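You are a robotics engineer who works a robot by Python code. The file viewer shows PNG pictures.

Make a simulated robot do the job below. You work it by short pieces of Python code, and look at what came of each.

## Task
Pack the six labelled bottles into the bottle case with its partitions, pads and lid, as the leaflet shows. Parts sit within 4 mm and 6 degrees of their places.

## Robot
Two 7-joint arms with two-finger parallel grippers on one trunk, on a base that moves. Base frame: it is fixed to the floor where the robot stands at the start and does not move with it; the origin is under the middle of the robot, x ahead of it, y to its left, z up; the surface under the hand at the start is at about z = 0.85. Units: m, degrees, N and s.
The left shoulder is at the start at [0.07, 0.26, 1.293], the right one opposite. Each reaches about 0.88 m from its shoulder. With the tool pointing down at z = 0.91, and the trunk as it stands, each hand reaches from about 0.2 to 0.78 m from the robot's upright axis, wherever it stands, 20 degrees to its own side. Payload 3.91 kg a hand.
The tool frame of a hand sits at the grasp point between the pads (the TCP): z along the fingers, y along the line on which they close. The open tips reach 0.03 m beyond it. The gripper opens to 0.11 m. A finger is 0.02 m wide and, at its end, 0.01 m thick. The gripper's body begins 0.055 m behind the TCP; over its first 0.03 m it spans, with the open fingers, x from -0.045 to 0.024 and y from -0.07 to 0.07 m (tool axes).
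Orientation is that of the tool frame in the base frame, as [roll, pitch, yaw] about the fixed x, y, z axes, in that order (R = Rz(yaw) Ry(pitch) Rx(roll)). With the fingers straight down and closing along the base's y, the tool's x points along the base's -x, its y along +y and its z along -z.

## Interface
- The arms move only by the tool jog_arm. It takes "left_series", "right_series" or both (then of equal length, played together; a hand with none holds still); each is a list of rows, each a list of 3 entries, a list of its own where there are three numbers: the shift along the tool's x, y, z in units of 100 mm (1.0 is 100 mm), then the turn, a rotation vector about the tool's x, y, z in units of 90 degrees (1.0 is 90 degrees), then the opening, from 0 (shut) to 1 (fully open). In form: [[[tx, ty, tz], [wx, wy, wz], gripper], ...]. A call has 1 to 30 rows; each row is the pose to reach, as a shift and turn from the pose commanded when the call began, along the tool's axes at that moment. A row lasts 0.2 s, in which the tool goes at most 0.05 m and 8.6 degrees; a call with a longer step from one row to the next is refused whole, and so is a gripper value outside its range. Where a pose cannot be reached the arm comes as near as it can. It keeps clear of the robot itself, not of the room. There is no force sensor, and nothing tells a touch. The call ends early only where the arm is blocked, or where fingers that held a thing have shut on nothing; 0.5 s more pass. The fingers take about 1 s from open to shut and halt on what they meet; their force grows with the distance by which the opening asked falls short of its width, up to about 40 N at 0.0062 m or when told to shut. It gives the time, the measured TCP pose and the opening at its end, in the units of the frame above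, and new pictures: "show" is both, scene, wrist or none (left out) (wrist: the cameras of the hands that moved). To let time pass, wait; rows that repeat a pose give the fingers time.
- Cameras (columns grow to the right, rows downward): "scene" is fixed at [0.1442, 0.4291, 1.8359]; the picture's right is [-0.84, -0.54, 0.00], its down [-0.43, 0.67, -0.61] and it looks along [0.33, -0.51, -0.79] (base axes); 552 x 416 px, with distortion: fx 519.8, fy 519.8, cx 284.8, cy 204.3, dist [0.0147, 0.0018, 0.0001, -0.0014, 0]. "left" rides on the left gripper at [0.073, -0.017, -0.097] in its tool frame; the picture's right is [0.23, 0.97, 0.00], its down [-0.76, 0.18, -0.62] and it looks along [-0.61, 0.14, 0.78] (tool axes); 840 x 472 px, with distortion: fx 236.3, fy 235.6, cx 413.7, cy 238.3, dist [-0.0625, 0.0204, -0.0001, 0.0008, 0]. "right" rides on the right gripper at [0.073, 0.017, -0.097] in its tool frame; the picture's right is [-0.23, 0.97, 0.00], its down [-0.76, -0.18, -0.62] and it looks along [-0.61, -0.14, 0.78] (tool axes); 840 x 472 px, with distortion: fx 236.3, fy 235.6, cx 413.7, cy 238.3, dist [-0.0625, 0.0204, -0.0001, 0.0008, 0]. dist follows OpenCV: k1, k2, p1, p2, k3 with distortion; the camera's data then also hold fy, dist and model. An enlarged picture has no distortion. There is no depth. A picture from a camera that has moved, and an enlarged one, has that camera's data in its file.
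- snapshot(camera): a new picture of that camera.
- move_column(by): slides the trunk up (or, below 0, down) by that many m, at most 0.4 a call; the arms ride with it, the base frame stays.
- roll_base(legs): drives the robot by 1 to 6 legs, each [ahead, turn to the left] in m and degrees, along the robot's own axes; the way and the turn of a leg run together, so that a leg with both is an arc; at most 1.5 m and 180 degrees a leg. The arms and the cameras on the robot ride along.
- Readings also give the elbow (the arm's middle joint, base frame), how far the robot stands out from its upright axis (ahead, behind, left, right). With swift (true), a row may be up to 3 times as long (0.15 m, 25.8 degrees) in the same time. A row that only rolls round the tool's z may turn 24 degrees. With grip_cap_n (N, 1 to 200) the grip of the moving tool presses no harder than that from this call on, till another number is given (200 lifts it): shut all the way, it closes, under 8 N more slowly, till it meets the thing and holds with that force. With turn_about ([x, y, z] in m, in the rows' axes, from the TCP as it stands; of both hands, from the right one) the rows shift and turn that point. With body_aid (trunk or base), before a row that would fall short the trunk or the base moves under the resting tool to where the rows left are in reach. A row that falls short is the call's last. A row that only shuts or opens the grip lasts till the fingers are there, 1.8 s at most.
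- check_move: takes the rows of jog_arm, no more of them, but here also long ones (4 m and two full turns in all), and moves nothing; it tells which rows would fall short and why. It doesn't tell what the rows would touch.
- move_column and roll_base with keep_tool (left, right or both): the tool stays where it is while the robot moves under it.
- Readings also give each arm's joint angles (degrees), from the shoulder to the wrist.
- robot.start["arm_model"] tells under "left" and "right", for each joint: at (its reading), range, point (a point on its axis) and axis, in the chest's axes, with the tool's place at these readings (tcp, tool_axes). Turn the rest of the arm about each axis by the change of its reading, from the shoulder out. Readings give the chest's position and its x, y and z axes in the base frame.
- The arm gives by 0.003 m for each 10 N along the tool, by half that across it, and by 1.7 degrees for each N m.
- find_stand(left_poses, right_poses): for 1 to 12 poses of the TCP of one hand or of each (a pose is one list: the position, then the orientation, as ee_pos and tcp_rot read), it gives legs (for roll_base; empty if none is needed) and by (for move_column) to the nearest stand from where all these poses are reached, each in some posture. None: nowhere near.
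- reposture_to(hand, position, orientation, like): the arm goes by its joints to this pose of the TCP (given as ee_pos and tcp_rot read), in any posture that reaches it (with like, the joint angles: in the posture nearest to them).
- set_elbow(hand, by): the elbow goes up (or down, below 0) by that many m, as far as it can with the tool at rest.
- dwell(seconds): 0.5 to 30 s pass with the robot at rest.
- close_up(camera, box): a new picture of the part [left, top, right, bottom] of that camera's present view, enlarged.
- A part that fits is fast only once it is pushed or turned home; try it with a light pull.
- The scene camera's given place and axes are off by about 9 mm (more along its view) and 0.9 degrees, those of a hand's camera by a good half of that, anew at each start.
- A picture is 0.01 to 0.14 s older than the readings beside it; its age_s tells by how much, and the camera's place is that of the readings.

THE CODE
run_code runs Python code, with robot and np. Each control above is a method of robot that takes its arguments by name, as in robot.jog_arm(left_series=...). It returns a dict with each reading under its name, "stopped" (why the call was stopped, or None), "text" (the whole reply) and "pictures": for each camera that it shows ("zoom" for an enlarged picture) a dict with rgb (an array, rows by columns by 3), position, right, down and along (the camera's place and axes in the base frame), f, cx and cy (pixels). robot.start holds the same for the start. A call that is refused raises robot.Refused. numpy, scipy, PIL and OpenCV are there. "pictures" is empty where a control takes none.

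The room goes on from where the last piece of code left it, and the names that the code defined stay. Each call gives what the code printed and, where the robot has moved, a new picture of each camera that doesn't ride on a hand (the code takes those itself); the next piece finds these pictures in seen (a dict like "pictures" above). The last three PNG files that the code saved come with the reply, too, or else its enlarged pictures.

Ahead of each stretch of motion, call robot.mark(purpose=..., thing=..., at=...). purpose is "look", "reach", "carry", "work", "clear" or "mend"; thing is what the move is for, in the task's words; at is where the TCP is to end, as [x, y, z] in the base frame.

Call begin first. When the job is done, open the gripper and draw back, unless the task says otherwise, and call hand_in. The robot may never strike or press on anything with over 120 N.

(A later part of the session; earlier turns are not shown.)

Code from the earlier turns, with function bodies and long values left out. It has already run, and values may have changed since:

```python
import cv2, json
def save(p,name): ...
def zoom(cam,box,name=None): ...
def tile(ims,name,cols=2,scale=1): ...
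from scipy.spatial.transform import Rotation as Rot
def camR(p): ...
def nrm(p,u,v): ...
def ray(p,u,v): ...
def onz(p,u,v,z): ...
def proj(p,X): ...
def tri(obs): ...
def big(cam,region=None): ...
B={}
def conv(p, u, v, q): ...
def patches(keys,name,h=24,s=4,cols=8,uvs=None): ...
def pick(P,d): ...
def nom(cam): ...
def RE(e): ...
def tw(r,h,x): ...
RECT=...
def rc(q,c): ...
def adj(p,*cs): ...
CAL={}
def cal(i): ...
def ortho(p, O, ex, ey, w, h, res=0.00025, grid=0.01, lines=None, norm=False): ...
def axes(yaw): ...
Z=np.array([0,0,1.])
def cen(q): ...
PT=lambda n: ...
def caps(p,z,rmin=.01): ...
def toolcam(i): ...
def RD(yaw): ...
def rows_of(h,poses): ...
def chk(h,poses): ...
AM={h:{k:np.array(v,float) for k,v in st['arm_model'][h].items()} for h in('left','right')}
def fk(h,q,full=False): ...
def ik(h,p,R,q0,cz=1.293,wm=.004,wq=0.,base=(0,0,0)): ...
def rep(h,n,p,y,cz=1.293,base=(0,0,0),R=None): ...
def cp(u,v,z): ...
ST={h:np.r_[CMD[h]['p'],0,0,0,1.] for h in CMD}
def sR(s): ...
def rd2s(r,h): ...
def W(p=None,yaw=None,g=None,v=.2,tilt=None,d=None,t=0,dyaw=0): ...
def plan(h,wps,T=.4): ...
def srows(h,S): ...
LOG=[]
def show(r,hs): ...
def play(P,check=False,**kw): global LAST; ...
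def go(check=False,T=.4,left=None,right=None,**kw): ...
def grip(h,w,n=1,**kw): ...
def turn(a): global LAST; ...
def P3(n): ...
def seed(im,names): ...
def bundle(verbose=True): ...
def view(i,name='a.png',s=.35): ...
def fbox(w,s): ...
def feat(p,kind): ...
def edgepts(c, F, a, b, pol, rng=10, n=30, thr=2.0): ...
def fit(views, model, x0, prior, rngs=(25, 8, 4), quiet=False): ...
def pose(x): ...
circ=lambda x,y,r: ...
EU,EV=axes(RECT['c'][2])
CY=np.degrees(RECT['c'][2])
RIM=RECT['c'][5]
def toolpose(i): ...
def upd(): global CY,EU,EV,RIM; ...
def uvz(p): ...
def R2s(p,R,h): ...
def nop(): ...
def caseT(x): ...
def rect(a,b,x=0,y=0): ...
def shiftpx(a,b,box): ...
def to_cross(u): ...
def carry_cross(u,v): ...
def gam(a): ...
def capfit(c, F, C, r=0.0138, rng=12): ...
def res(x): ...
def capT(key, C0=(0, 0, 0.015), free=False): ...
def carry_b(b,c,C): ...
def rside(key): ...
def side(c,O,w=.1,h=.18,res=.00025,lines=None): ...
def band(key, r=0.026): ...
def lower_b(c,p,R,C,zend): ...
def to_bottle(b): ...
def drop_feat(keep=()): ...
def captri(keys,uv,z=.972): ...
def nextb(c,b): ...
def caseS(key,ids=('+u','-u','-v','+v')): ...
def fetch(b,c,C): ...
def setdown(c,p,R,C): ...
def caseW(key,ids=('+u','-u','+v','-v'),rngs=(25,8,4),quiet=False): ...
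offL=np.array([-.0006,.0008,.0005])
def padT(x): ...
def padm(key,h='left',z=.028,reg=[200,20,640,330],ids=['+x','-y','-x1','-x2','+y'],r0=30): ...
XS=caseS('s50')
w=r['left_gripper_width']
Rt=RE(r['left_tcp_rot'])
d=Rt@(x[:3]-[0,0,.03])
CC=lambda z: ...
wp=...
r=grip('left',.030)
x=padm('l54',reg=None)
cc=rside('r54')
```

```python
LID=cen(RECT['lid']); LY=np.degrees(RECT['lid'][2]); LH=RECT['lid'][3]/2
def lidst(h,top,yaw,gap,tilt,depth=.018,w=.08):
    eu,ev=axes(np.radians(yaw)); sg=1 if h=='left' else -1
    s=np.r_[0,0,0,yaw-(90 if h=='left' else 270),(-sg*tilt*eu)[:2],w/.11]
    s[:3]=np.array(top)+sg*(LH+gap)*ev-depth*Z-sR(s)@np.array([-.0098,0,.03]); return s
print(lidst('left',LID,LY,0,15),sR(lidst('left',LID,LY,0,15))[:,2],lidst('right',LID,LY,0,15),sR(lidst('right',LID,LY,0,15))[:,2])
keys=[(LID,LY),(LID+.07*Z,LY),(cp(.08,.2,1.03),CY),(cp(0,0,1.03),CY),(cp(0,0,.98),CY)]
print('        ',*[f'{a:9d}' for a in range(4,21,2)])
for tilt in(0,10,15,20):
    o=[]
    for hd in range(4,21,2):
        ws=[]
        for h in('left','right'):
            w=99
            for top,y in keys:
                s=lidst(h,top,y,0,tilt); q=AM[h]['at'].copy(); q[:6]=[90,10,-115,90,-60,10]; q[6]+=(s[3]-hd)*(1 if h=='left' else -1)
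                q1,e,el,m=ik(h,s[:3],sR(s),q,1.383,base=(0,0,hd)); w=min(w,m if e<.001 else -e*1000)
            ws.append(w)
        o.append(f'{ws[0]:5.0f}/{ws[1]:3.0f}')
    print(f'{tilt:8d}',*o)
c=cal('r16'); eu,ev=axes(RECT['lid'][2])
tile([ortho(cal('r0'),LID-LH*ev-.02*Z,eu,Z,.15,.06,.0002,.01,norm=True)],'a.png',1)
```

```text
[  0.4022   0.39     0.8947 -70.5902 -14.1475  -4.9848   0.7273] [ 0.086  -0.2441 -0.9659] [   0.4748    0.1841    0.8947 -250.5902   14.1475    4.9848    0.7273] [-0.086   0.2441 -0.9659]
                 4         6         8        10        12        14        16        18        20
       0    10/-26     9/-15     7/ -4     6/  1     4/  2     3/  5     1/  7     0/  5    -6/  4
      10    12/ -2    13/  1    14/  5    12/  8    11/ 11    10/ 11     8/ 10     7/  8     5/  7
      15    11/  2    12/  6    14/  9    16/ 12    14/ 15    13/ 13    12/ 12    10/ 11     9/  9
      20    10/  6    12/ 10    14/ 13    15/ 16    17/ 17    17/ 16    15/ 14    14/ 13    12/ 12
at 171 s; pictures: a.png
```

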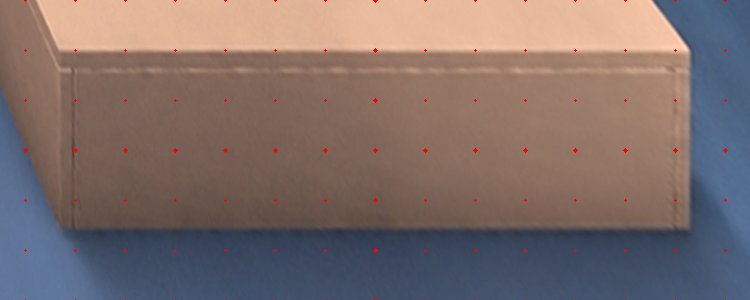

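```python
robot.mark(purpose='clear',thing='top pad',at=CC(1.035).tolist())
r=go(left=[W(d=.008*Z,v=.04),W(d=.028*Z,v=.12)])
TL=15
G={h:lidst(h,LID,LY,.006,TL) for h in ST}
robot.mark(purpose='reach',thing='lid',at=G['left'][:3].tolist())
r=turn(26.3)
def WS(s,d=0,**k): return W(s[:3]+d,yaw=s[3],tilt=s[4:6],g=s[6]*.11,**k)
for h in ST:
    pp=robot.snapshot(camera=h)['pictures'][h]; B['tmp']={**pp,'cam':h}; p,R=toolpose('tmp'); m=R2s(p,R,h); print(h,m[:6],ST[h][:6]); ST[h][:4]=(ST[h][:4]+m[:4])/2
eu,ev=axes(RECT['lid'][2])
wl=[WS(G['left'],.06*Z+.01*ev,t=2.5),WS(G['left'],v=.08)]; wr=[WS(G['right'],.06*Z-.01*ev,t=2.5),WS(G['right'],v=.08)]
go(True,left=wl,right=wr)
ex_=lambda h:[WS(lidst(h,t_,y_,-.002,TL),t=1.) for t_,y_ in keys[1:]]
go(True,left=wl+ex_('left'),right=wr+ex_('right'))
```

```text
left t 172.0 at [ 0.386  -0.1196  1.036 ] yaw/tilt [-161.1    -0.09   -0.35] w 0.0303 err mm [-1.3 -0.3  1.1] q [  93   -6 -111  103  -68   -2   51]
t: 174.4
left_ee_pos: [0.3993, 0.0641, 1.0367]
left_tcp_rot: [-179.8, 0.2, 45.1]
left_gripper_width: 0.0303
left_joint angles: [92.7, -5.6, -111.3, 102.5, -68.3, -1.8, 50.2]
left_elbow: [0.3916, 0.2821, 1.3891]
right_ee_pos: [0.5739, -0.1535, 1.0802]
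right_tcp_rot: [-179.9, -0.1, 25.1]
right_gripper_width: 0.0218
right_joint angles: [102.6, 32.6, -120.7, 100.3, -64.7, 6.3, -36.7]
right_elbow: [0.4849, -0.348, 1.4425]
trunk travel left (down, up): [-0.894, 0.046]
robot x, y, heading: [0.0025, -0.0006, 12.1]
stands out: [0.631, 0.284, 0.323, 0.522]
chest position: [0.0003, -0.0009, 1.3844]
chest axes: [[0.9778, 0.2095, 0.0], [-0.2095, 0.9778, 0.0007], [0.0001, -0.0006, 1.0]]
left [   0.4001    0.0647    1.0357 -134.7487   -0.0402    0.1161] [   0.3993    0.0641    1.0367 -134.9003    0.        0.    ]
right [   0.5746   -0.1524    1.0787 -154.8794    0.0803   -0.0715] [   0.5739   -0.1535    1.0802 -154.8999    0.        0.    ]
19 rows: every row is in reach
39 rows: every row is in reach
at 174 s; pictures: scene
```

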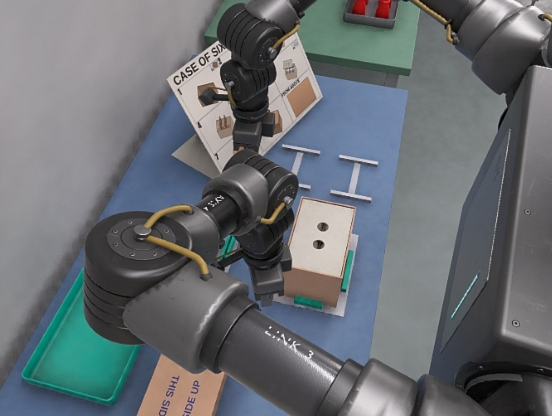

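```python
r=go(left=wl,right=wr)
B['l60']=big('left'); B['r60']=big('right')
tile([cv2.resize(B[k]['rgb'],None,fx=.3,fy=.3,interpolation=cv2.INTER_AREA) for k in('l60','r60')],'a.png',1)
```

```text
left t 178.7 at [0.3999 0.3962 0.894 ] yaw/tilt [-70.8  -14.07  -4.9 ] w 0.0796 err mm [-0.3  0.5 -0.7] q [  74   46 -115   93  -42   -4   51]
right t 178.7 at [0.4774 0.1784 0.8954] yaw/tilt [-250.21   14.24    5.02] w 0.0786 err mm [0.6 0.  0.7] q [  68   -6 -104   58  -56   -4   56]
at 179 s; pictures: scene, a.png
```

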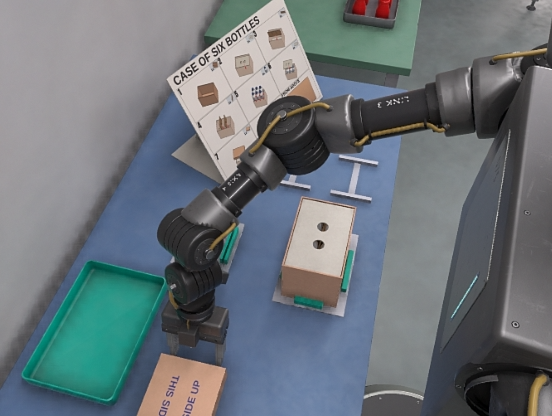

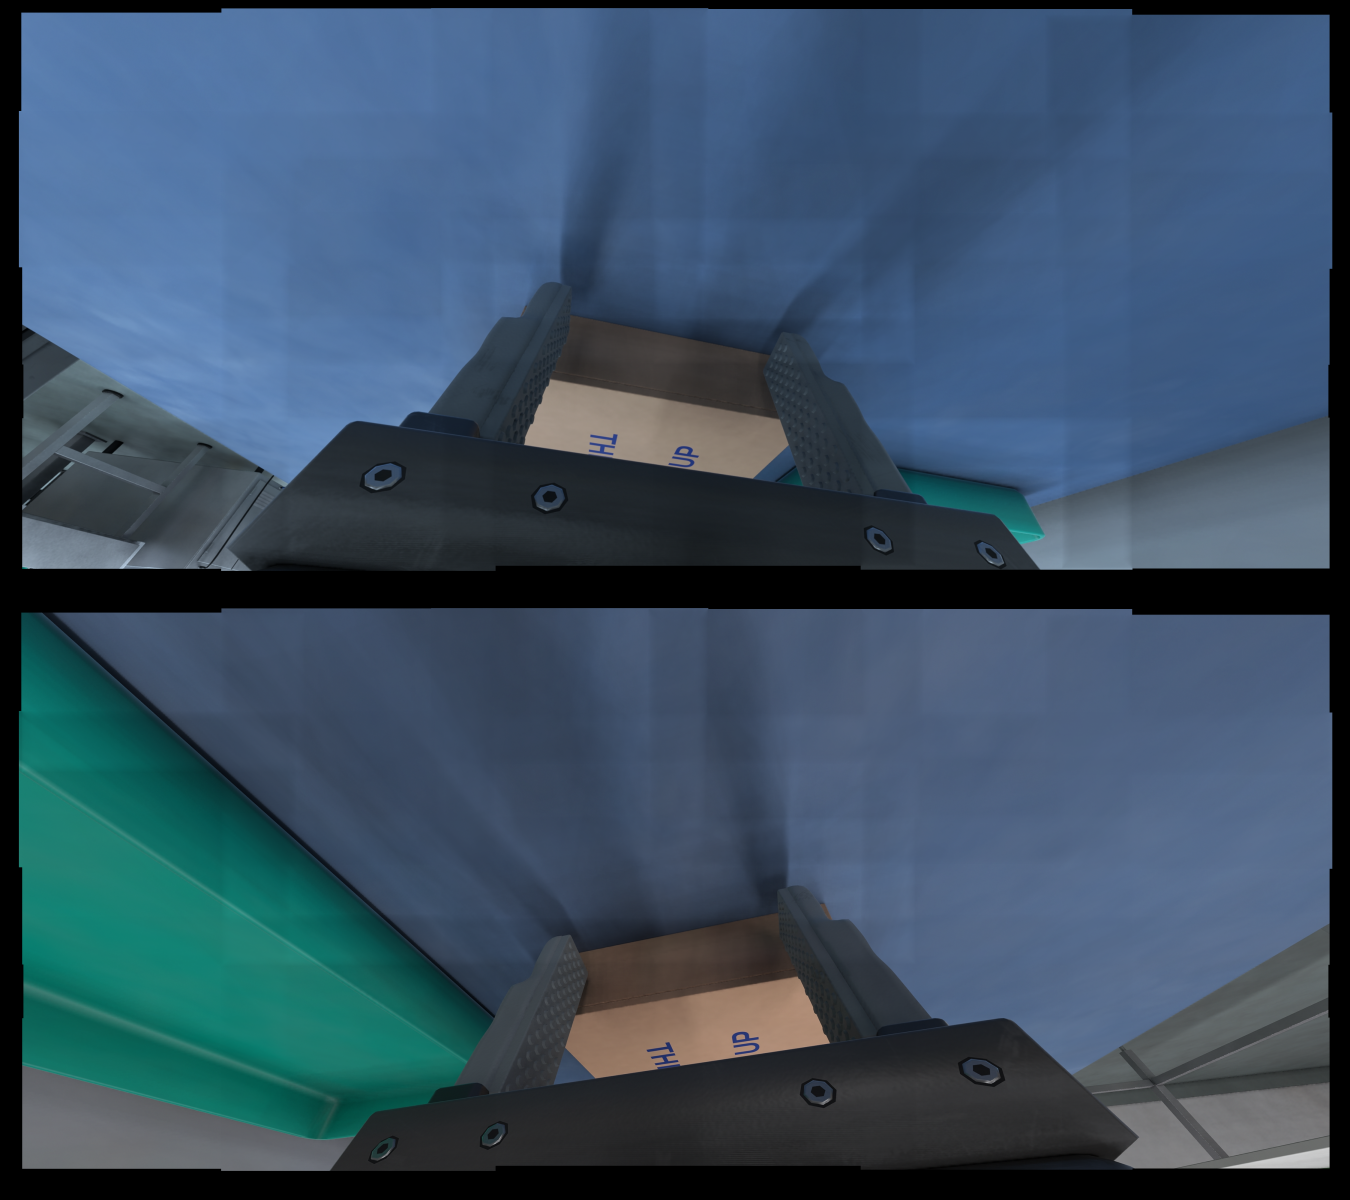

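```python
B['s60']=big('scene',[130,290,260,416])
for k,h in(('l60','left'),('r60','right')):
    p,R=toolpose(k); print(h,np.round((p-ST[h][:3])*1000,1),R2s(p,R,h)[3:6]-ST[h][3:6])
ln=lambda s:[[(-.063,s*.03),(-.063,0),(.063,0),(.063,s*.03)]]
tile([ortho(cal('l60'),LID+LH*ev,eu,ev,.14,.07,.0002,.01,lines=ln(-1),norm=True),ortho(cal('r60'),LID-LH*ev,eu,ev,.14,.07,.0002,.01,lines=ln(1),norm=True)],'a.png')
```

```text
left [-0.1  0.8  0.3] [-0.088  -0.0149  0.1087]
right [-0.4  0.7 -0.2] [0.2139 0.1813 0.0012]
at 179 s; pictures: a.png
```

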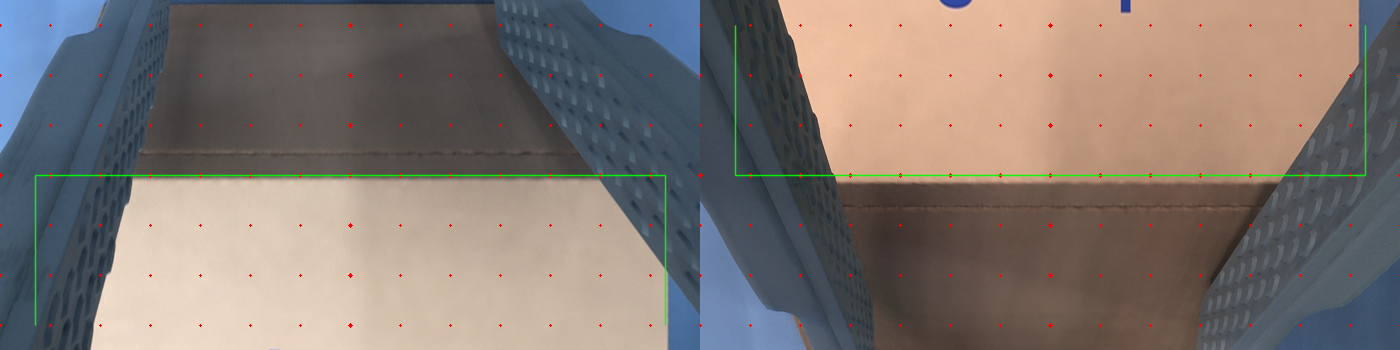

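```python
r=go(left=[W(d=-.0089*ev,t=.6)],right=[W(d=.0067*ev,t=.6,dyaw=-.2)])
def lidT(key,s0):
    # lid's end in the hand: apparent offsets (mm, toward the hand) of top edge, bottom edge, side edge against the planned hold
    h=B[key]['cam']; s=lidst(h,LID,LY,0,TL); t=toolcam(key); R=sR(s); c=dict(t); Rc=R@camR(t)
    c.update(position=s[:3]+R@t['position'],right=Rc[:,0],down=Rc[:,1],along=Rc[:,2]); sg=1 if h=='left' else -1; O=LID+sg*LH*ev
    def model(x):
        R=Rot.from_rotvec(x[3]*ev+x[4]*Z).as_matrix(); f=lambda u,v,z:O+x[0]*eu+x[1]*ev+x[2]*Z+R@(u*eu+v*ev+z*Z)
        return {'top':(f(sg*.038,0,0),f(-sg*.038,0,0),1),'bot':(f(sg*.036,0,-.0358),f(-sg*.036,0,-.0358),1),'side':(f(.0629,-sg*(.031 if sg>0 else .024),0),f(.0629,-sg*(.024 if sg>0 else .031),0),1)}
    x=fit([(c,feat(B[key],'red'),['top','side']),(c,feat(B[key],'rb'),['bot'])],model,[0,s0,0,0,0],[.01,.01,.01,.05,.05],(25,8,4))
    print(key,'lid against hold u,v,z',np.round(x[:3]*1000,2),'roll,yaw',np.round(np.degrees(x[3:]),2)); return x
lidT('l60',-.006); lidT('r60',.006)
B['l61']=big('left',[280,160,560,330]); B['r61']=big('right',[280,160,560,330])
lidT('l61',0); lidT('r61',0); nop()
```

```text
left t 180.0 at [0.4019 0.3895 0.8947] yaw/tilt [-70.63 -14.03  -4.73] w 0.0796 err mm [-1.3  2.2  0. ] q [  74   45 -114   93  -43   -5   52]
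right t 180.0 at [0.4758 0.1852 0.8938] yaw/tilt [-250.91   14.02    4.75] w 0.0786 err mm [ 1.3  0.5 -0.9] q [  68   -8 -104   57  -56   -4   56]
edges [('top', 30, -0.0, 0.2), ('side', 30, -0.0, 0.0), ('bot', 30, 0.0, 0.0)]
l60 lid against hold u,v,z [ 0.5  -7.74 -0.47] roll,yaw [-0.26  0.26]
edges [('top', 30, -0.0, 0.2), ('side', 30, -0.0, 0.0), ('bot', 30, 0.0, 0.0)]
r60 lid against hold u,v,z [ 0.18  5.24 -1.06] roll,yaw [ 0.29 -0.05]
edges [('top', 30, -0.0, 0.3), ('side', 23, -0.0, 0.1), ('bot', 30, -0.0, 0.0)]
l61 lid against hold u,v,z [ 1.03 -0.56  0.16] roll,yaw [-0.34  0.05]
edges [('top', 30, -0.0, 0.3), ('side', 15, -0.1, 0.1), ('bot', 30, 0.0, 0.0)]
r61 lid against hold u,v,z [ 0.13  0.72 -1.57] roll,yaw [0.57 0.47]
at 180 s; pictures: scene, n.png
```

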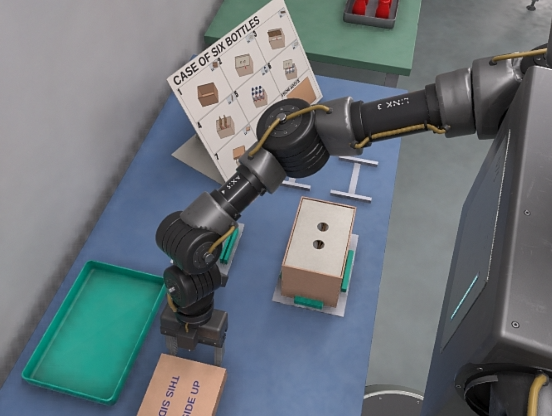

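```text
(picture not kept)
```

```python
robot.mark(purpose='carry',thing='lid',at=lidst('left',CC(RIM+.004),CY,0,TL)[:3].tolist())
r=go(left=[W(d=-.0005*ev+.0005*Z,t=.2),W(d=.02*Z,v=.05)],right=[W(d=.0005*ev+.0005*Z,t=.2),W(d=.02*Z,v=.05)])
B['l62']=big('left',[280,160,560,330]); B['r62']=big('right',[280,160,560,330])
xl=lidT('l62',0); xr=lidT('r62',0)
B['s62']=big('scene',[260,180,380,320]); XS=caseS('s62'); zoom('scene',[120,300,280,416],'a.png')
```

```text
left t 181.5 at [0.4013 0.3897 0.9156] yaw/tilt [-70.73 -13.75  -4.6 ] w 0.0796 err mm [-2.   2.9  0.4] q [  76   46 -114   96  -45   -5   54]
right t 181.5 at [0.4763 0.1838 0.9146] yaw/tilt [-250.91   13.92    4.71] w 0.0786 err mm [ 1.9 -1.4 -0.6] q [  70   -7 -102   60  -59   -5   58]
edges [('top', 5, -0.4, 2.0), ('side', 14, -0.1, 0.2), ('bot', 7, 0.0, 1.7)]
l62 lid against hold u,v,z [ 0.85  2.51 -3.29] roll,yaw [1.86 1.69]
edges [('top', 10, 0.0, 1.5), ('bot', 30, -0.0, 0.1)]
r62 lid against hold u,v,z [-0.41 -3.66 -3.75] roll,yaw [ 1.29 -5.89]
edges [('+u', 30, -0.2, 0.2), ('-u', 30, -0.3, 0.3), ('-v', 30, -0.5, 0.5), ('+v', 30, -0.5, 0.5)]
s62 [1.0868 1.4234] 0.00324686775252882
at 182 s; pictures: scene, a.png
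```

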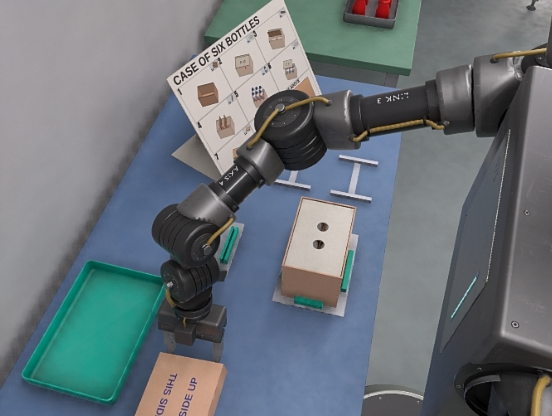

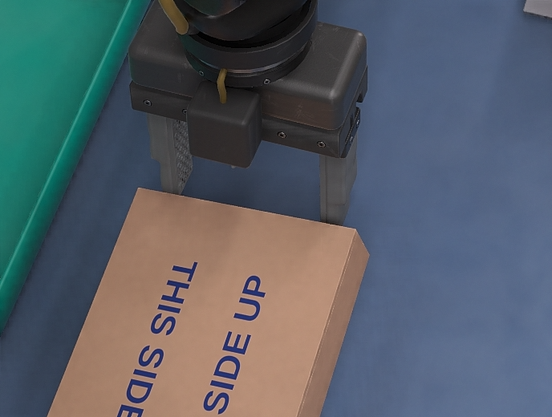

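```python
tile([B[k]['rgb'][880:1680,1650:2850] for k in('l61','l62','r61','r62')],'a.png',2,scale=.6)
B['s63']=big('scene',[130,290,260,416])
tile([ortho(cal(k),LID-.0629*eu-.05*ev,-ev,Z,.14,.12,.0003,.01,norm=True) for k in('s60','s63')]+[ortho(cal(k),LID-LH*ev,eu,ev,.16,.12,.0003,.01,norm=True) for k in('s63',)],'b.png',3)
```

```text
at 182 s; pictures: a.png, b.png
```

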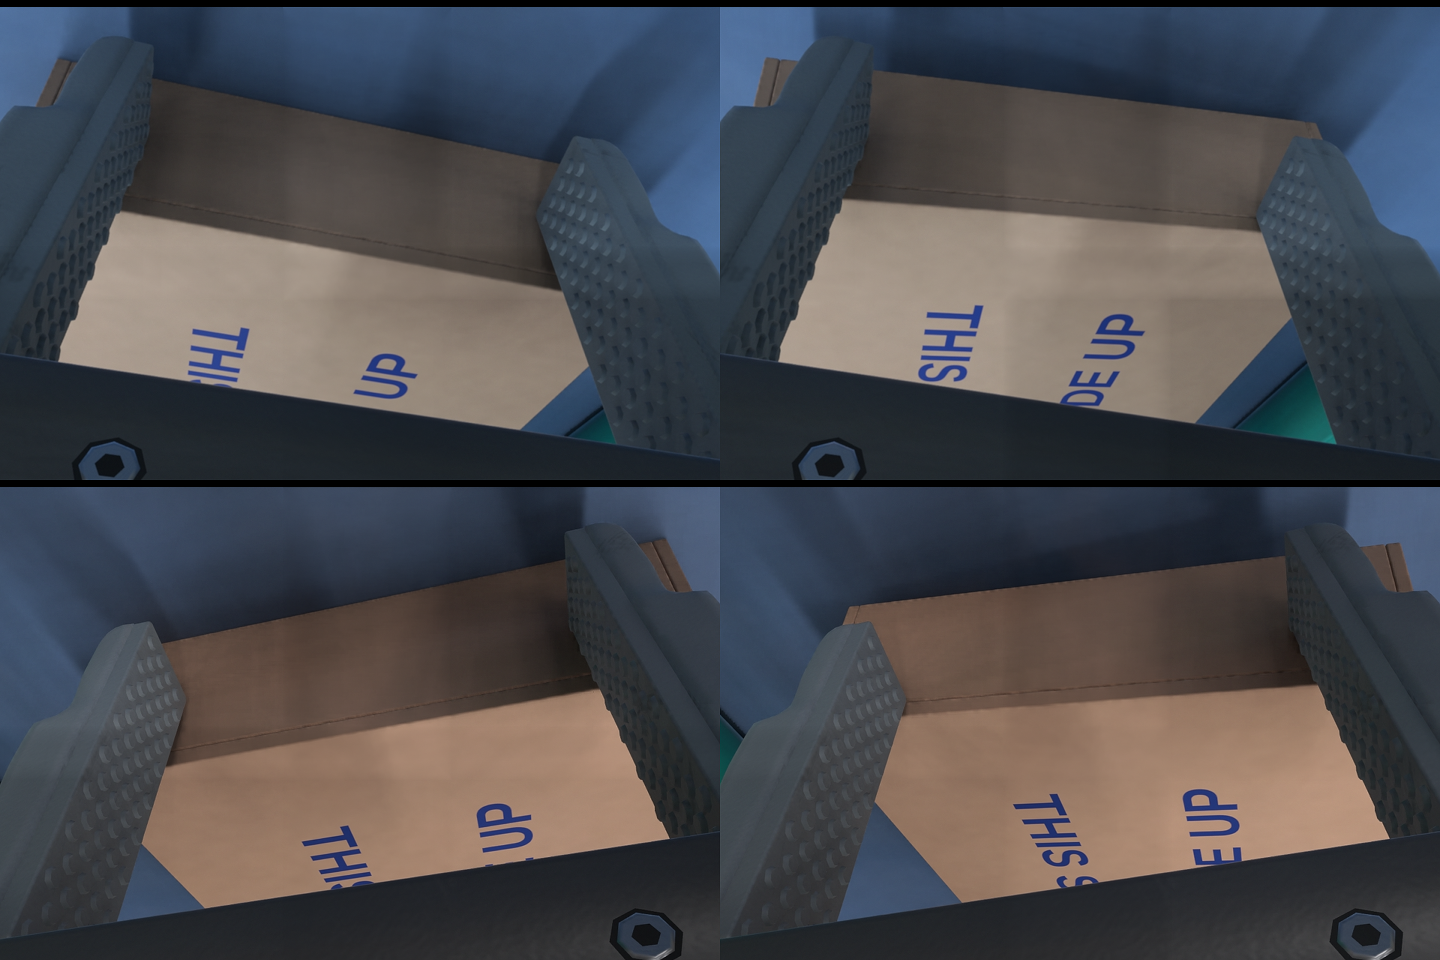

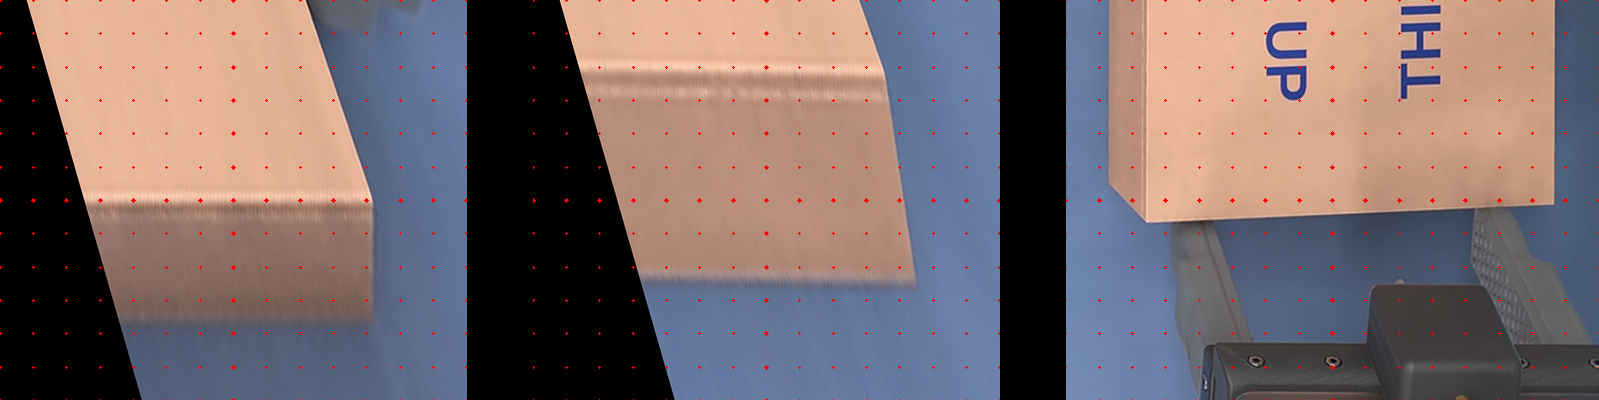

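```python
def lidT(key,x0=(0,0,0,0,0),rngs=(25,8,4)):
    h=B[key]['cam']; s=lidst(h,LID,LY,0,TL); t=toolcam(key); R=sR(s); c=dict(t); Rc=R@camR(t)
    c.update(position=s[:3]+R@t['position'],right=Rc[:,0],down=Rc[:,1],along=Rc[:,2]); sg=1 if h=='left' else -1; O=LID+sg*LH*ev
    def model(x):
        R=Rot.from_rotvec(x[4]*Z).as_matrix()@Rot.from_rotvec(x[3]*ev).as_matrix(); f=lambda u,v,z:O+x[0]*eu+x[1]*ev+x[2]*Z+R@(u*eu+v*ev+z*Z)
        return {'top':(f(sg*.038,0,0),f(-sg*.038,0,0),1),'bot':(f(sg*.036,0,-.0358),f(-sg*.036,0,-.0358),1),'side':(f(.0629,-sg*(.031 if sg>0 else .024),0),f(.0629,-sg*(.024 if sg>0 else .031),0),1)}
    x=fit([(c,feat(B[key],'red'),['top','side']),(c,feat(B[key],'rb'),['bot'])],model,x0,[.01,.01,.01,.1,.1],rngs)
    gap=[-sg*(x[1]+u*x[4])*1000 for u in(-.045,.045)]
    print(key,'lid against hold u,v,z',np.round(x[:3]*1000,2),'roll,yaw',np.round(np.degrees(x[3:]),2),'gap near,far',np.round(gap,2)); return x
for k in('l61','r61'): lidT(k)
for k in('l62','r62'): lidT(k,(.003,0,-.008,.15,0))
print(ST['left'],ST['right']); print(LOG[-3][0]['right_joint angles'],LOG[-2][0]['right_joint angles'],LOG[-1][0]['right_joint angles'])
```

```text
edges [('top', 30, -0.1, 0.3), ('side', 23, -0.0, 0.0), ('bot', 30, 0.0, 0.0)]
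l61 lid against hold u,v,z [ 0.94 -0.55  0.17] roll,yaw [-0.39  0.1 ] gap near,far [0.63 0.47]
edges [('top', 30, -0.0, 0.3), ('side', 15, 0.0, 0.2), ('bot', 30, -0.0, 0.0)]
r61 lid against hold u,v,z [ 0.27  0.74 -1.58] roll,yaw [0.66 0.57] gap near,far [0.29 1.18]
edges [('top', 30, -0.0, 0.4), ('side', 6, 0.5, 1.0), ('bot', 30, -0.0, 0.0)]
l62 lid against hold u,v,z [ 0.23 -1.63 -9.33] roll,yaw [ 7.85 -0.21] gap near,far [1.47 1.8 ]
edges [('top', 30, -0.0, 0.3), ('side', 11, -0.1, 0.7), ('bot', 30, -0.0, 0.0)]
r62 lid against hold u,v,z [ 0.54  0.67 -8.45] roll,yaw [8.85 0.77] gap near,far [0.07 1.27]
[  0.4033   0.3868   0.9152 -70.5902 -14.1475  -4.9848   0.7273] [   0.4744    0.1852    0.9152 -250.7902   14.1475    4.9848    0.7273]
[68.4, -6.5, -103.9, 58.0, -56.3, -4.0, 55.5] [68.3, -7.5, -103.8, 57.0, -56.5, -4.1, 56.0] [70.1, -6.6, -102.2, 60.2, -58.9, -4.8, 58.0]
at 182 s; pictures: none, as the robot has not moved
```

```python
robot.mark(purpose='mend',thing='lid',at=(ST['left'][:3]-.0215*Z).tolist())
r=go(left=[W(d=-.0215*Z,t=.6),W(t=.2),W(d=-.0013*ev,dyaw=-.15,t=.5)],right=[W(d=-.0215*Z,t=.6),W(t=.2),W(d=.0013*ev,dyaw=.75,t=.5)])
B['l64']=big('left',[280,160,560,330]); B['r64']=big('right',[280,160,560,330])
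xl=lidT('l64'); xr=lidT('r64'); nop()
```

```text
left t 183.8 at [0.402  0.389  0.8934] yaw/tilt [-70.43 -13.54  -4.61] w 0.0796 err mm [-1.8  3.4 -0.3] q [  74   44 -115   93  -42   -5   53]
right t 183.8 at [0.4753 0.1853 0.8945] yaw/tilt [-250.14   13.74    4.65] w 0.0787 err mm [ 1.4 -1.1  0.8] q [  69   -8 -106   57  -56   -3   57]
edges [('top', 30, 0.0, 0.2), ('side', 23, -0.1, 0.1), ('bot', 30, -0.0, 0.0)]
l64 lid against hold u,v,z [ 1.09 -1.01  0.41] roll,yaw [-0.44  0.29] gap near,far [1.24 0.78]
edges [('top', 30, 0.0, 0.2), ('side', 7, -0.1, 0.4), ('bot', 30, 0.0, 0.0)]
r64 lid against hold u,v,z [ 1.99  1.19 -0.34] roll,yaw [0.64 0.24] gap near,far [1.01 1.38]
at 184 s; pictures: scene, n.png
```

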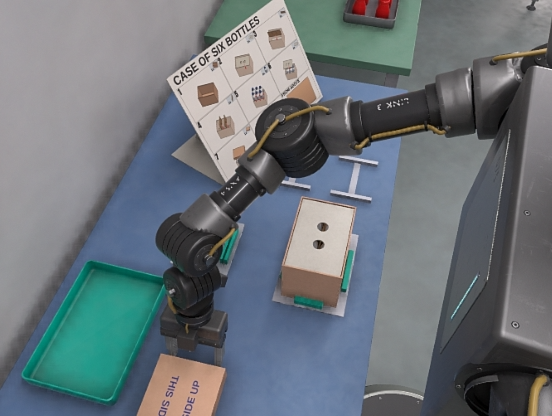

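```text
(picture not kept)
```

```python
robot.mark(purpose='carry',thing='lid',at=lidst('left',CC(RIM+.004),CY,0,TL)[:3].tolist())
r=go(left=[W(d=.02*Z,v=.05)],right=[W(d=.02*Z,v=.05)])
B['l65']=big('left',[280,160,560,330]); B['r65']=big('right',[280,160,560,330])
xl=lidT('l65'); xr=lidT('r65')
tile([B[k]['rgb'][880:1680,1650:2850] for k in('l65','r65')],'a.png',2,scale=.5)
```

```text
left t 185.1 at [0.4022 0.39   0.9127] yaw/tilt [-70.41 -13.6   -4.74] w 0.0796 err mm [-1.6  4.4 -1. ] q [  76   46 -114   96  -45   -5   54]
right t 185.1 at [0.4754 0.1854 0.9136] yaw/tilt [-250.14   13.83    4.68] w 0.0786 err mm [ 1.5 -1.  -0.1] q [  71   -7 -104   60  -58   -4   58]
edges [('top', 30, 0.0, 0.4), ('side', 20, -0.0, 0.1), ('bot', 30, -0.0, 0.0)]
l65 lid against hold u,v,z [ 2.02 -1.46 -1.47] roll,yaw [-1.25  0.15] gap near,far [1.58 1.34]
edges [('top', 30, 0.0, 0.2), ('side', 13, 0.0, 0.2), ('bot', 30, 0.0, 0.0)]
r65 lid against hold u,v,z [ 1.33  0.87 -0.88] roll,yaw [-0.12  0.43] gap near,far [0.53 1.21]
at 185 s; pictures: scene, a.png
```

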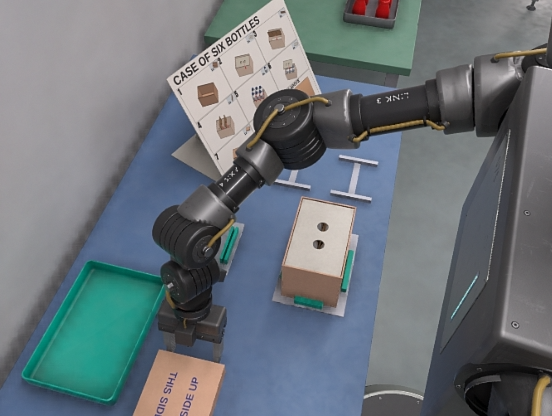

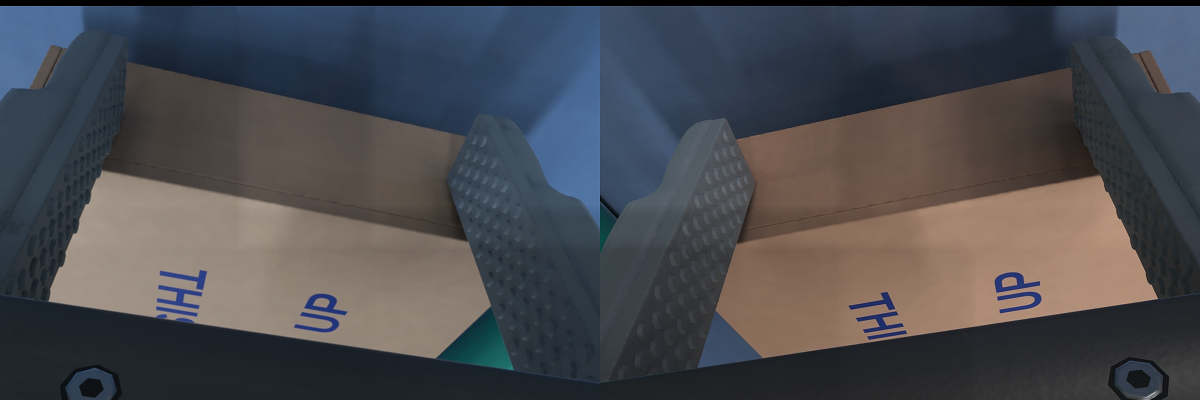

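```python
for h in('left','right'):
    for r_,s_ in LOG[-5:]:
        A=np.array(r_['chest axes']).T; P_,R_=fk(h,r_[h+'_joint angles']); Rb=RE([0,0,12.1]); P_=Rb@P_+[0,0,1.384]; R_=Rb@R_
        m=R2s(P_,R_,h); n=rd2s(r_,h); s=s_[h]; f=lambda m:np.round([(m[:3]-s[:3])@eu*1e3,(m[:3]-s[:3])@ev*1e3,(m[2]-s[2])*1e3,m[3]-s[3],(m[4:6]-s[4:6])@eu[:2],(m[4:6]-s[4:6])@ev[:2]],2)
        print(h,r_['t'],'fk',f(m),'read',f(n),r_['chest position'],round(np.degrees(np.arctan2(A[1,0],A[0,0])),2))
```

```text
left 178.7 fk [-0.59  1.13 -0.05 -0.06  0.04  0.1 ] read [-0.11  0.6  -0.69 -0.21  0.1   0.05] [0.0002, -0.0008, 1.3848] 12.1
left 180.0 fk [-0.17  3.3  -0.36 -0.08  0.34  0.09] read [-0.45  2.52  0.01 -0.04  0.2   0.2 ] [0.0002, -0.0007, 1.3848] 12.09
left 181.5 fk [-0.08  3.3  -0.26 -0.12  0.54  0.13] read [-0.95  3.41  0.41 -0.14  0.5   0.23] [0.0004, -0.0006, 1.3848] 12.09
left 183.8 fk [ 0.16  4.42 -0.06  0.3   0.68 -0.01] read [-0.52  3.81 -0.29  0.32  0.7   0.15] [0.0003, -0.0006, 1.3847] 12.09
left 185.1 fk [-0.79  4.65 -0.58  0.34  0.65  0.08] read [ 0.    4.69 -0.99  0.33  0.6   0.05] [0.0003, -0.0005, 1.3847] 12.09
right 178.7 fk [ 0.04  0.37  0.59  0.22  0.13 -0.06] read [ 0.61 -0.21  0.71  0.38  0.1   0.  ] [0.0002, -0.0008, 1.3848] 12.1
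right 180.0 fk [ 0.09  0.02  1.07 -0.07  0.02 -0.17] read [ 1.36  0.03 -0.89 -0.12 -0.2  -0.18] [0.0002, -0.0007, 1.3848] 12.09
right 181.5 fk [ 1.01 -1.6   0.53 -0.1  -0.3  -0.17] read [ 1.37 -1.95 -0.59 -0.12 -0.3  -0.18] [0.0004, -0.0006, 1.3848] 12.09
right 183.8 fk [ 0.2  -1.98  0.17 -0.14 -0.48 -0.21] read [ 0.92 -1.51  0.81 -0.1  -0.5  -0.18] [0.0003, -0.0006, 1.3847] 12.09
right 185.1 fk [ 1.27 -2.32  0.3  -0.13 -0.37 -0.21] read [ 1.05 -1.44 -0.09 -0.1  -0.4  -0.18] [0.0003, -0.0005, 1.3847] 12.09
at 185 s; pictures: none, as the robot has not moved
```

```python
def rigid(S,c,d,rv):
    Rr=Rot.from_rotvec(np.radians(rv)).as_matrix(); o={}
    for h in S:
        s=R2s(c+d+Rr@(S[h][:3]-c),Rr@sR(S[h]),h); s[6]=S[h][6]; o[h]=s
    return o
S0_={h:ST[h].copy() for h in ST}; S0_['left'][:3]-=.0013*ev; S0_['right'][:3]+=.0013*ev
mid=(ST['left'][:3]+ST['right'][:3])/2; LC=mid+.0021*eu+.0009*ev+(.8862-.8947-.0016)*Z; print(LC,LID)
T1=rigid(S0_,LC,.012*Z,np.zeros(3))
T2=rigid(S0_,LC,cp(.15,.30,1.03)-LC,-.2*Z+.2*ev)
T3=rigid(S0_,LC,CC(1.03)-LC,-1.0*Z+.7*ev)
T4=rigid(S0_,LC,CC(RIM+.0358+.007)-LC,-1.0*Z+.7*ev)
wps={h:[WS(T1[h],t=.35),WS(T2[h],t=1.15),WS(T3[h],t=2.7),WS(T4[h],t=.4)] for h in ST}
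go(True,T=.6,**wps); r=go(T=.6,**wps)
B['l66']=big('left'); B['r66']=big('right'); B['s66']=big('scene',[240,150,400,330])
xl=lidT('l66'); xr=lidT('r66')
tile([cv2.resize(B[k]['rgb'][200:1800,1300:3200],None,fx=.4,fy=.4,interpolation=cv2.INTER_AREA) for k in('l66','r66')],'a.png',2)
```

```text
[0.4405 0.2875 0.9036] [0.4385 0.287  0.8862]
26 rows: every row is in reach
left t 190.7 at [ 0.352  -0.0151  1.0286] yaw/tilt [-71.4  -13.71  -3.79] w 0.0796 err mm [-0.1  5.7 -1. ] q [  84   -8 -105  110  -65  -17  120]
right t 190.7 at [ 0.4184 -0.2229  1.03  ] yaw/tilt [-251.61   13.16    5.1 ] w 0.0787 err mm [ 0.4 -4.2  0.4] q [ 77  61 -95 129 -69  -8  58]
edges [('side', 13, -0.1, 1.0)]
l66 lid against hold u,v,z [ 0.9  -0.02  0.97] roll,yaw [-0.35 -1.37] gap near,far [-1.05  1.1 ]
edges [('side', 18, -0.1, 0.1)]
r66 lid against hold u,v,z [-1.98  0.03 -1.71] roll,yaw [ 0.61 -0.86] gap near,far [ 0.7  -0.65]
at 191 s; pictures: scene, a.png
```

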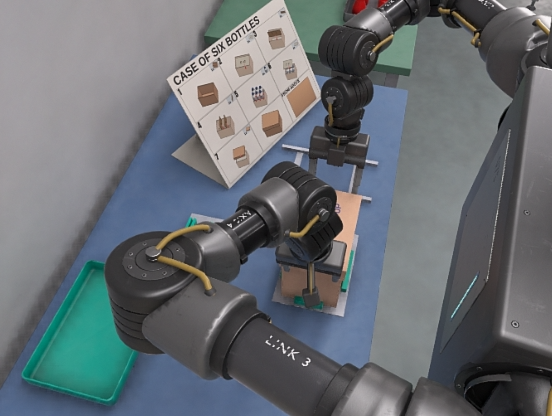

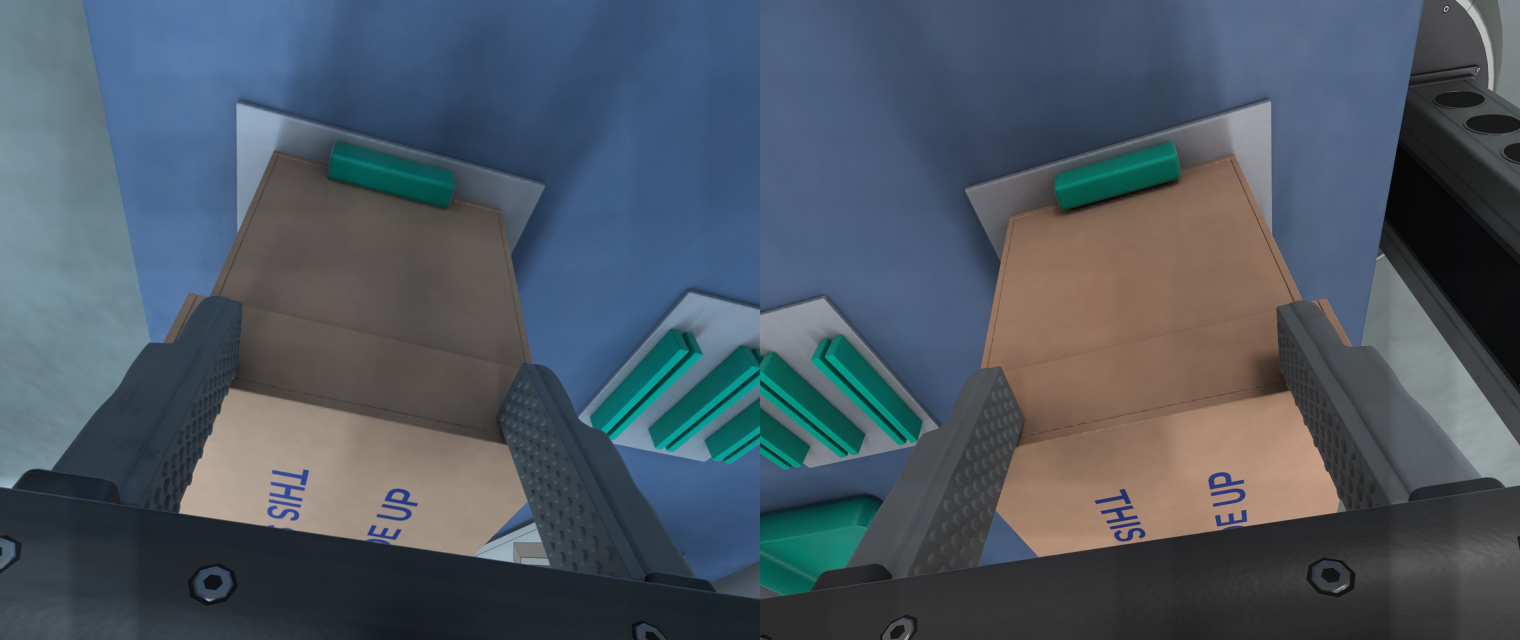

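```python
xl=lidT('l66',(.002,-.001,-.009,0,0)); xr=lidT('r66',(.002,.001,-.009,0,0))
def regend(key):
    # register a hand picture by the holder plate's edges and the case's upright edges
    sg=1 if B[key]['cam']=='left' else -1; c0=cal(B[key]); O=CC(RIM); a,b=RECT['c'][4]/2,RECT['c'][3]/2
    def model(x):
        R=Rot.from_rotvec(x[3:]).as_matrix(); g=lambda X:O+x[:3]+R@(X-O); f=lambda u,v,z:g(CC(z)+u*EU+v*EV); q=lambda s,t:g(rc(RECT['p'],(s,t)))
        return {'e1':(f(sg*a,sg*b,.965),f(sg*a,sg*b,.86),1),'e2':(f(-sg*a,sg*b,.86),f(-sg*a,sg*b,.965),1),'p1':(q(sg,sg*.35),q(sg,sg),1),'p2':(q(sg,sg),q(-sg,sg),1),'p3':(q(-sg,sg),q(-sg,sg*.35),1)}
    x=fit([(c0,feat(B[key],'rb'),['e1','e2']),(c0,feat(B[key],'red'),['p1','p2','p3'])],model,np.zeros(6),[.003]*3+[.002]*3,(16,6,3))
    R=Rot.from_rotvec(x[3:]).as_matrix(); Rc=camR(c0); pos=O+R.T@(c0['position']-O-x[:3]); Rn=R.T@Rc
    m=CAL['cam',B[key]['cam']]; R1=Rn@Rot.from_rotvec(m[3:]).as_matrix().T; p1=pos-R1@m[:3]; Rg=camR(B[key])
    CAL['st',key]=np.r_[Rg.T@(p1-B[key]['position']),Rot.from_matrix(Rg.T@R1).as_rotvec()]; print(key,x[:3]*1000,np.degrees(x[3:]))
regend('l66'); regend('r66')
tile([ortho(cal('l66'),CC(.985)+LH*EV,EU,Z,.15,.09,.0002,.01,norm=True),ortho(cal('r66'),CC(.985)-LH*EV,EU,Z,.15,.09,.0002,.01,norm=True),ortho(cal('s66'),CC(1.011),-EV,EU,.225,.15,.0003,.01,lines=[rect(LH+.003,.0629+.003)],norm=True)],'a.png',2)
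```

```text
edges [('top', 30, -0.0, 0.2), ('side', 14, -0.1, 0.2)]
l66 lid against hold u,v,z [ 2.04 -1.25 -8.66] roll,yaw [-1.42 -0.06] gap near,far [1.2  1.29]
edges [('top', 28, 0.0, 0.2), ('side', 24, 0.1, 1.2)]
r66 lid against hold u,v,z [ -1.33   0.77 -11.96] roll,yaw [-1.3 -0. ] gap near,far [0.77 0.77]
edges [('e1', 30, 0.3, 0.3), ('e2', 30, 0.3, 0.3), ('p1', 18, -0.8, 0.8), ('p2', 30, -0.4, 0.5), ('p3', 29, -0.3, 0.3)]
l66 [ 1.3065 -1.2606 -0.7286] [ 0.0918  0.0176 -0.05  ]
edges [('e1', 30, -0.2, 0.2), ('e2', 30, -0.3, 0.3), ('p1', 29, 0.2, 0.2), ('p2', 22, 0.2, 0.2), ('p3', 20, 0.3, 0.3)]
r66 [ 0.4553 -1.1753 -0.5495] [ 0.0287  0.0514 -0.0223]
at 191 s; pictures: a.png
```

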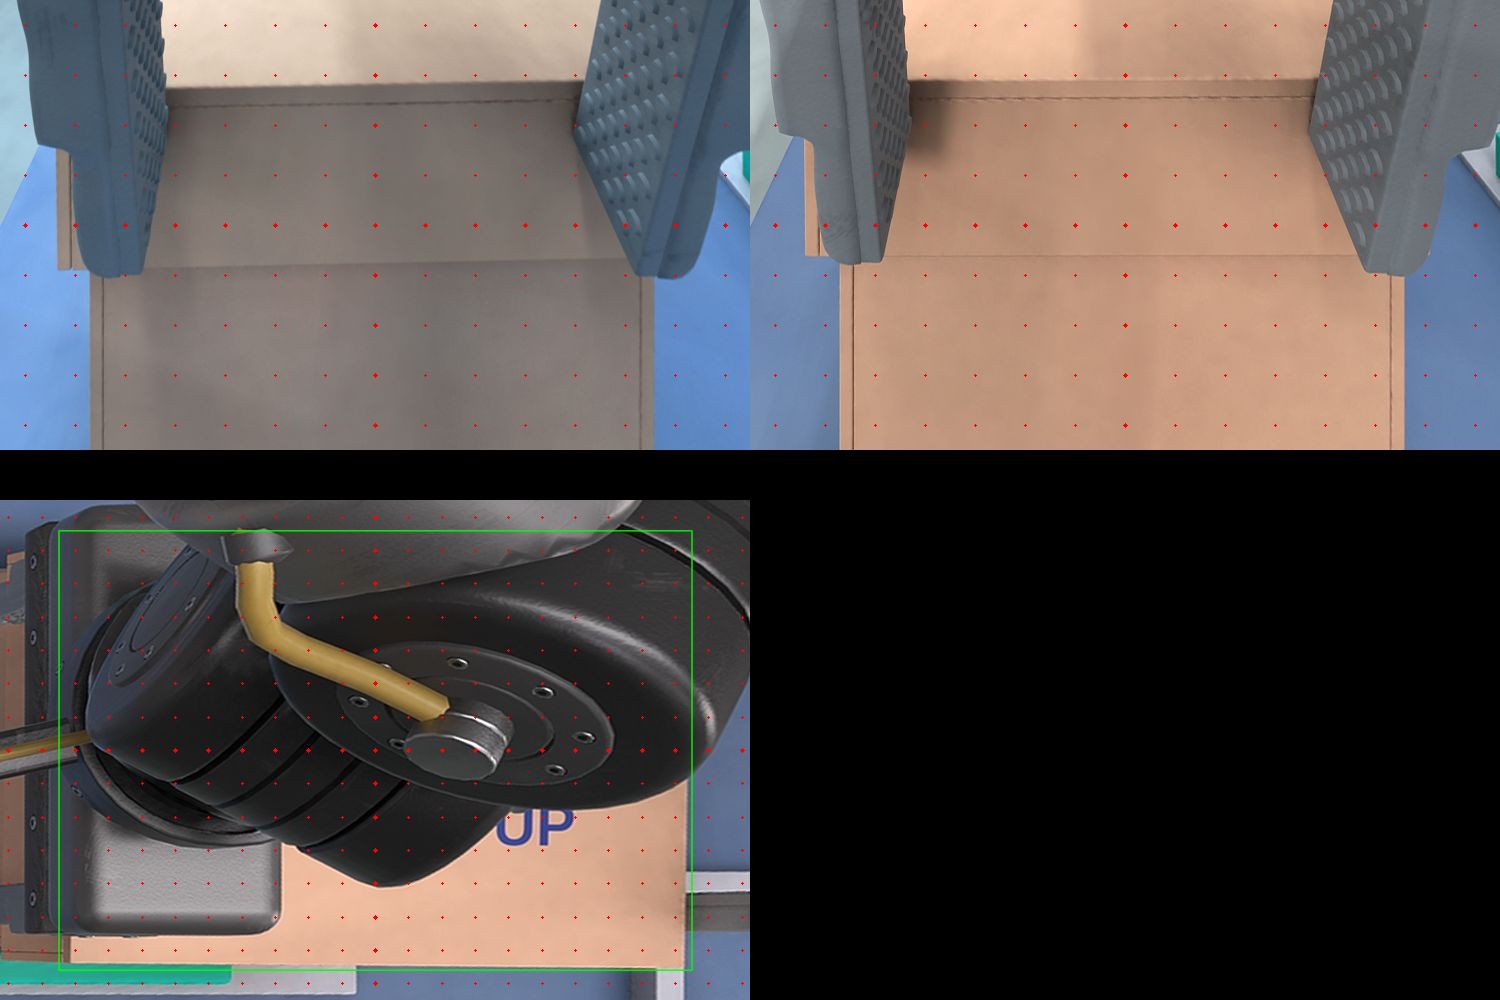

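```python
def lidW(kl,kr,ks,x0,rngs=(12,6,3)):
    a,b,H=.0629,LH,.0358
    def model(x):
        R=Rot.from_rotvec(x[3]*EU+x[4]*EV+x[5]*Z).as_matrix(); f=lambda u,v,z:CC(x[2])+x[0]*EU+x[1]*EV+R@(u*EU+v*EV+z*Z)
        o={}
        for n,sg in(('l',1),('r',-1)):
            o[n+'top']=(f(sg*.038,sg*b,H),f(-sg*.038,sg*b,H),1)
            o[n+'side']=(f(a,sg*(b-(.04 if sg>0 else .024)),H),f(a,sg*(b-(.024 if sg>0 else .04)),H),1)
            o[n+'up']=(f(-a,sg*b,.002),f(-a,sg*b,.021),sg)
        o['s-u']=(f(-a,b-.005,H),f(-a,-b+.005,H),1); o['s-v']=(f(-a+.002,-b,H),f(-.015,-b,H),1)
        return o
    V=[(cal(kl),feat(B[kl],'red'),['ltop','lside']),(cal(kl),feat(B[kl],'rb'),['lup']),(cal(kr),feat(B[kr],'red'),['rtop','rside']),(cal(kr),feat(B[kr],'rb'),['rup']),(cal(ks),feat(B[ks],'rb'),['s-u','s-v'])]
    x=fit(V,model,x0,[.01]*3+[.05]*3,rngs); print('lid lower rim: u,v mm',np.round(x[:2]*1000,2),'above rim',round((x[2]-RIM)*1000,2),'about u,v,z',np.round(np.degrees(x[3:]),2))
    R=Rot.from_rotvec(x[3:]).as_matrix(); print({(su,sv):np.round((x[:3]+R@[su*a,sv*b,0]-[su*a,sv*b,RIM])*1000,1).tolist() for su in(-1,1) for sv in(-1,1)}); return x
xw=lidW('l66','r66','s66',[-.0012,0,.978,0,-.005,0])
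```

```text
edges [('ltop', 30, -0.3, 0.5), ('lside', 24, -0.3, 0.3), ('lup', 30, -0.0, 0.0), ('rtop', 30, -0.3, 0.3), ('rside', 16, 0.3, 0.3), ('rup', 30, -0.0, 0.2), ('s-u', 30, -0.8, 0.8), ('s-v', 30, -1.2, 1.2)]
lid lower rim: u,v mm [-0.98  0.85] above rim 1.21 about u,v,z [ 0.17 -0.69 -0.48]
{(-1, -1): [-1.7, 1.4, 0.2], (-1, 1): [-0.2, 1.4, 0.7], (1, -1): [-1.8, 0.3, 1.7], (1, 1): [-0.2, 0.3, 2.2]}
at 191 s; pictures: none, as the robot has not moved
```

```python
c0=CC(xw[2])+xw[0]*EU+xw[1]*EV; rv=-np.degrees(xw[3]*EU+xw[4]*EV+xw[5]*Z)
S0_={h:ST[h].copy() for h in ST}; d=-xw[0]*EU-xw[1]*EV
T1=rigid(S0_,c0,d+.0005*Z,rv); T2=rigid(S0_,c0,d-.008*Z,rv)
r=go(**{h:[WS(T1[h],t=.3),WS(T2[h],t=.5)] for h in ST})
B['l67']=big('left',[250,60,620,330]); B['r67']=big('right',[220,60,590,330]); B['s67']=big('scene',[260,170,380,320])
regend('l67'); regend('r67')
tile([ortho(cal('l67'),CC(.985)+LH*EV,EU,Z,.15,.09,.0002,.01,norm=True),ortho(cal('r67'),CC(.985)-LH*EV,EU,Z,.15,.09,.0002,.01,norm=True)],'a.png',2); drop_feat()
```

```text
left t 192.4 at [ 0.352  -0.0164  1.021 ] yaw/tilt [-70.89 -13.9   -3.26] w 0.0796 err mm [-1.   4.9 -0.3] q [  83   -7 -106  108  -65  -17  119]
right t 192.4 at [ 0.4221 -0.2206  1.0217] yaw/tilt [-251.15   12.68    5.57] w 0.0786 err mm [ 1.6 -2.  -0.2] q [ 76  60 -96 127 -69  -8  57]
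edges [('e1', 28, 0.4, 0.4), ('e2', 29, 0.5, 0.5), ('p1', 18, -0.6, 0.6), ('p2', 30, -0.5, 0.5), ('p3', 28, -0.4, 0.4)]
l67 [ 0.891   0.9818 -0.7045] [ 0.1261  0.0757 -0.0425]
edges [('e1', 29, -0.3, 0.3), ('e2', 29, -0.2, 0.2), ('p1', 27, 0.3, 0.3), ('p2', 15, 0.5, 0.5), ('p3', 20, 0.2, 0.2)]
r67 [-0.3982 -0.736   0.1948] [ 0.0345  0.0439 -0.0331]
at 192 s; pictures: scene, a.png
```

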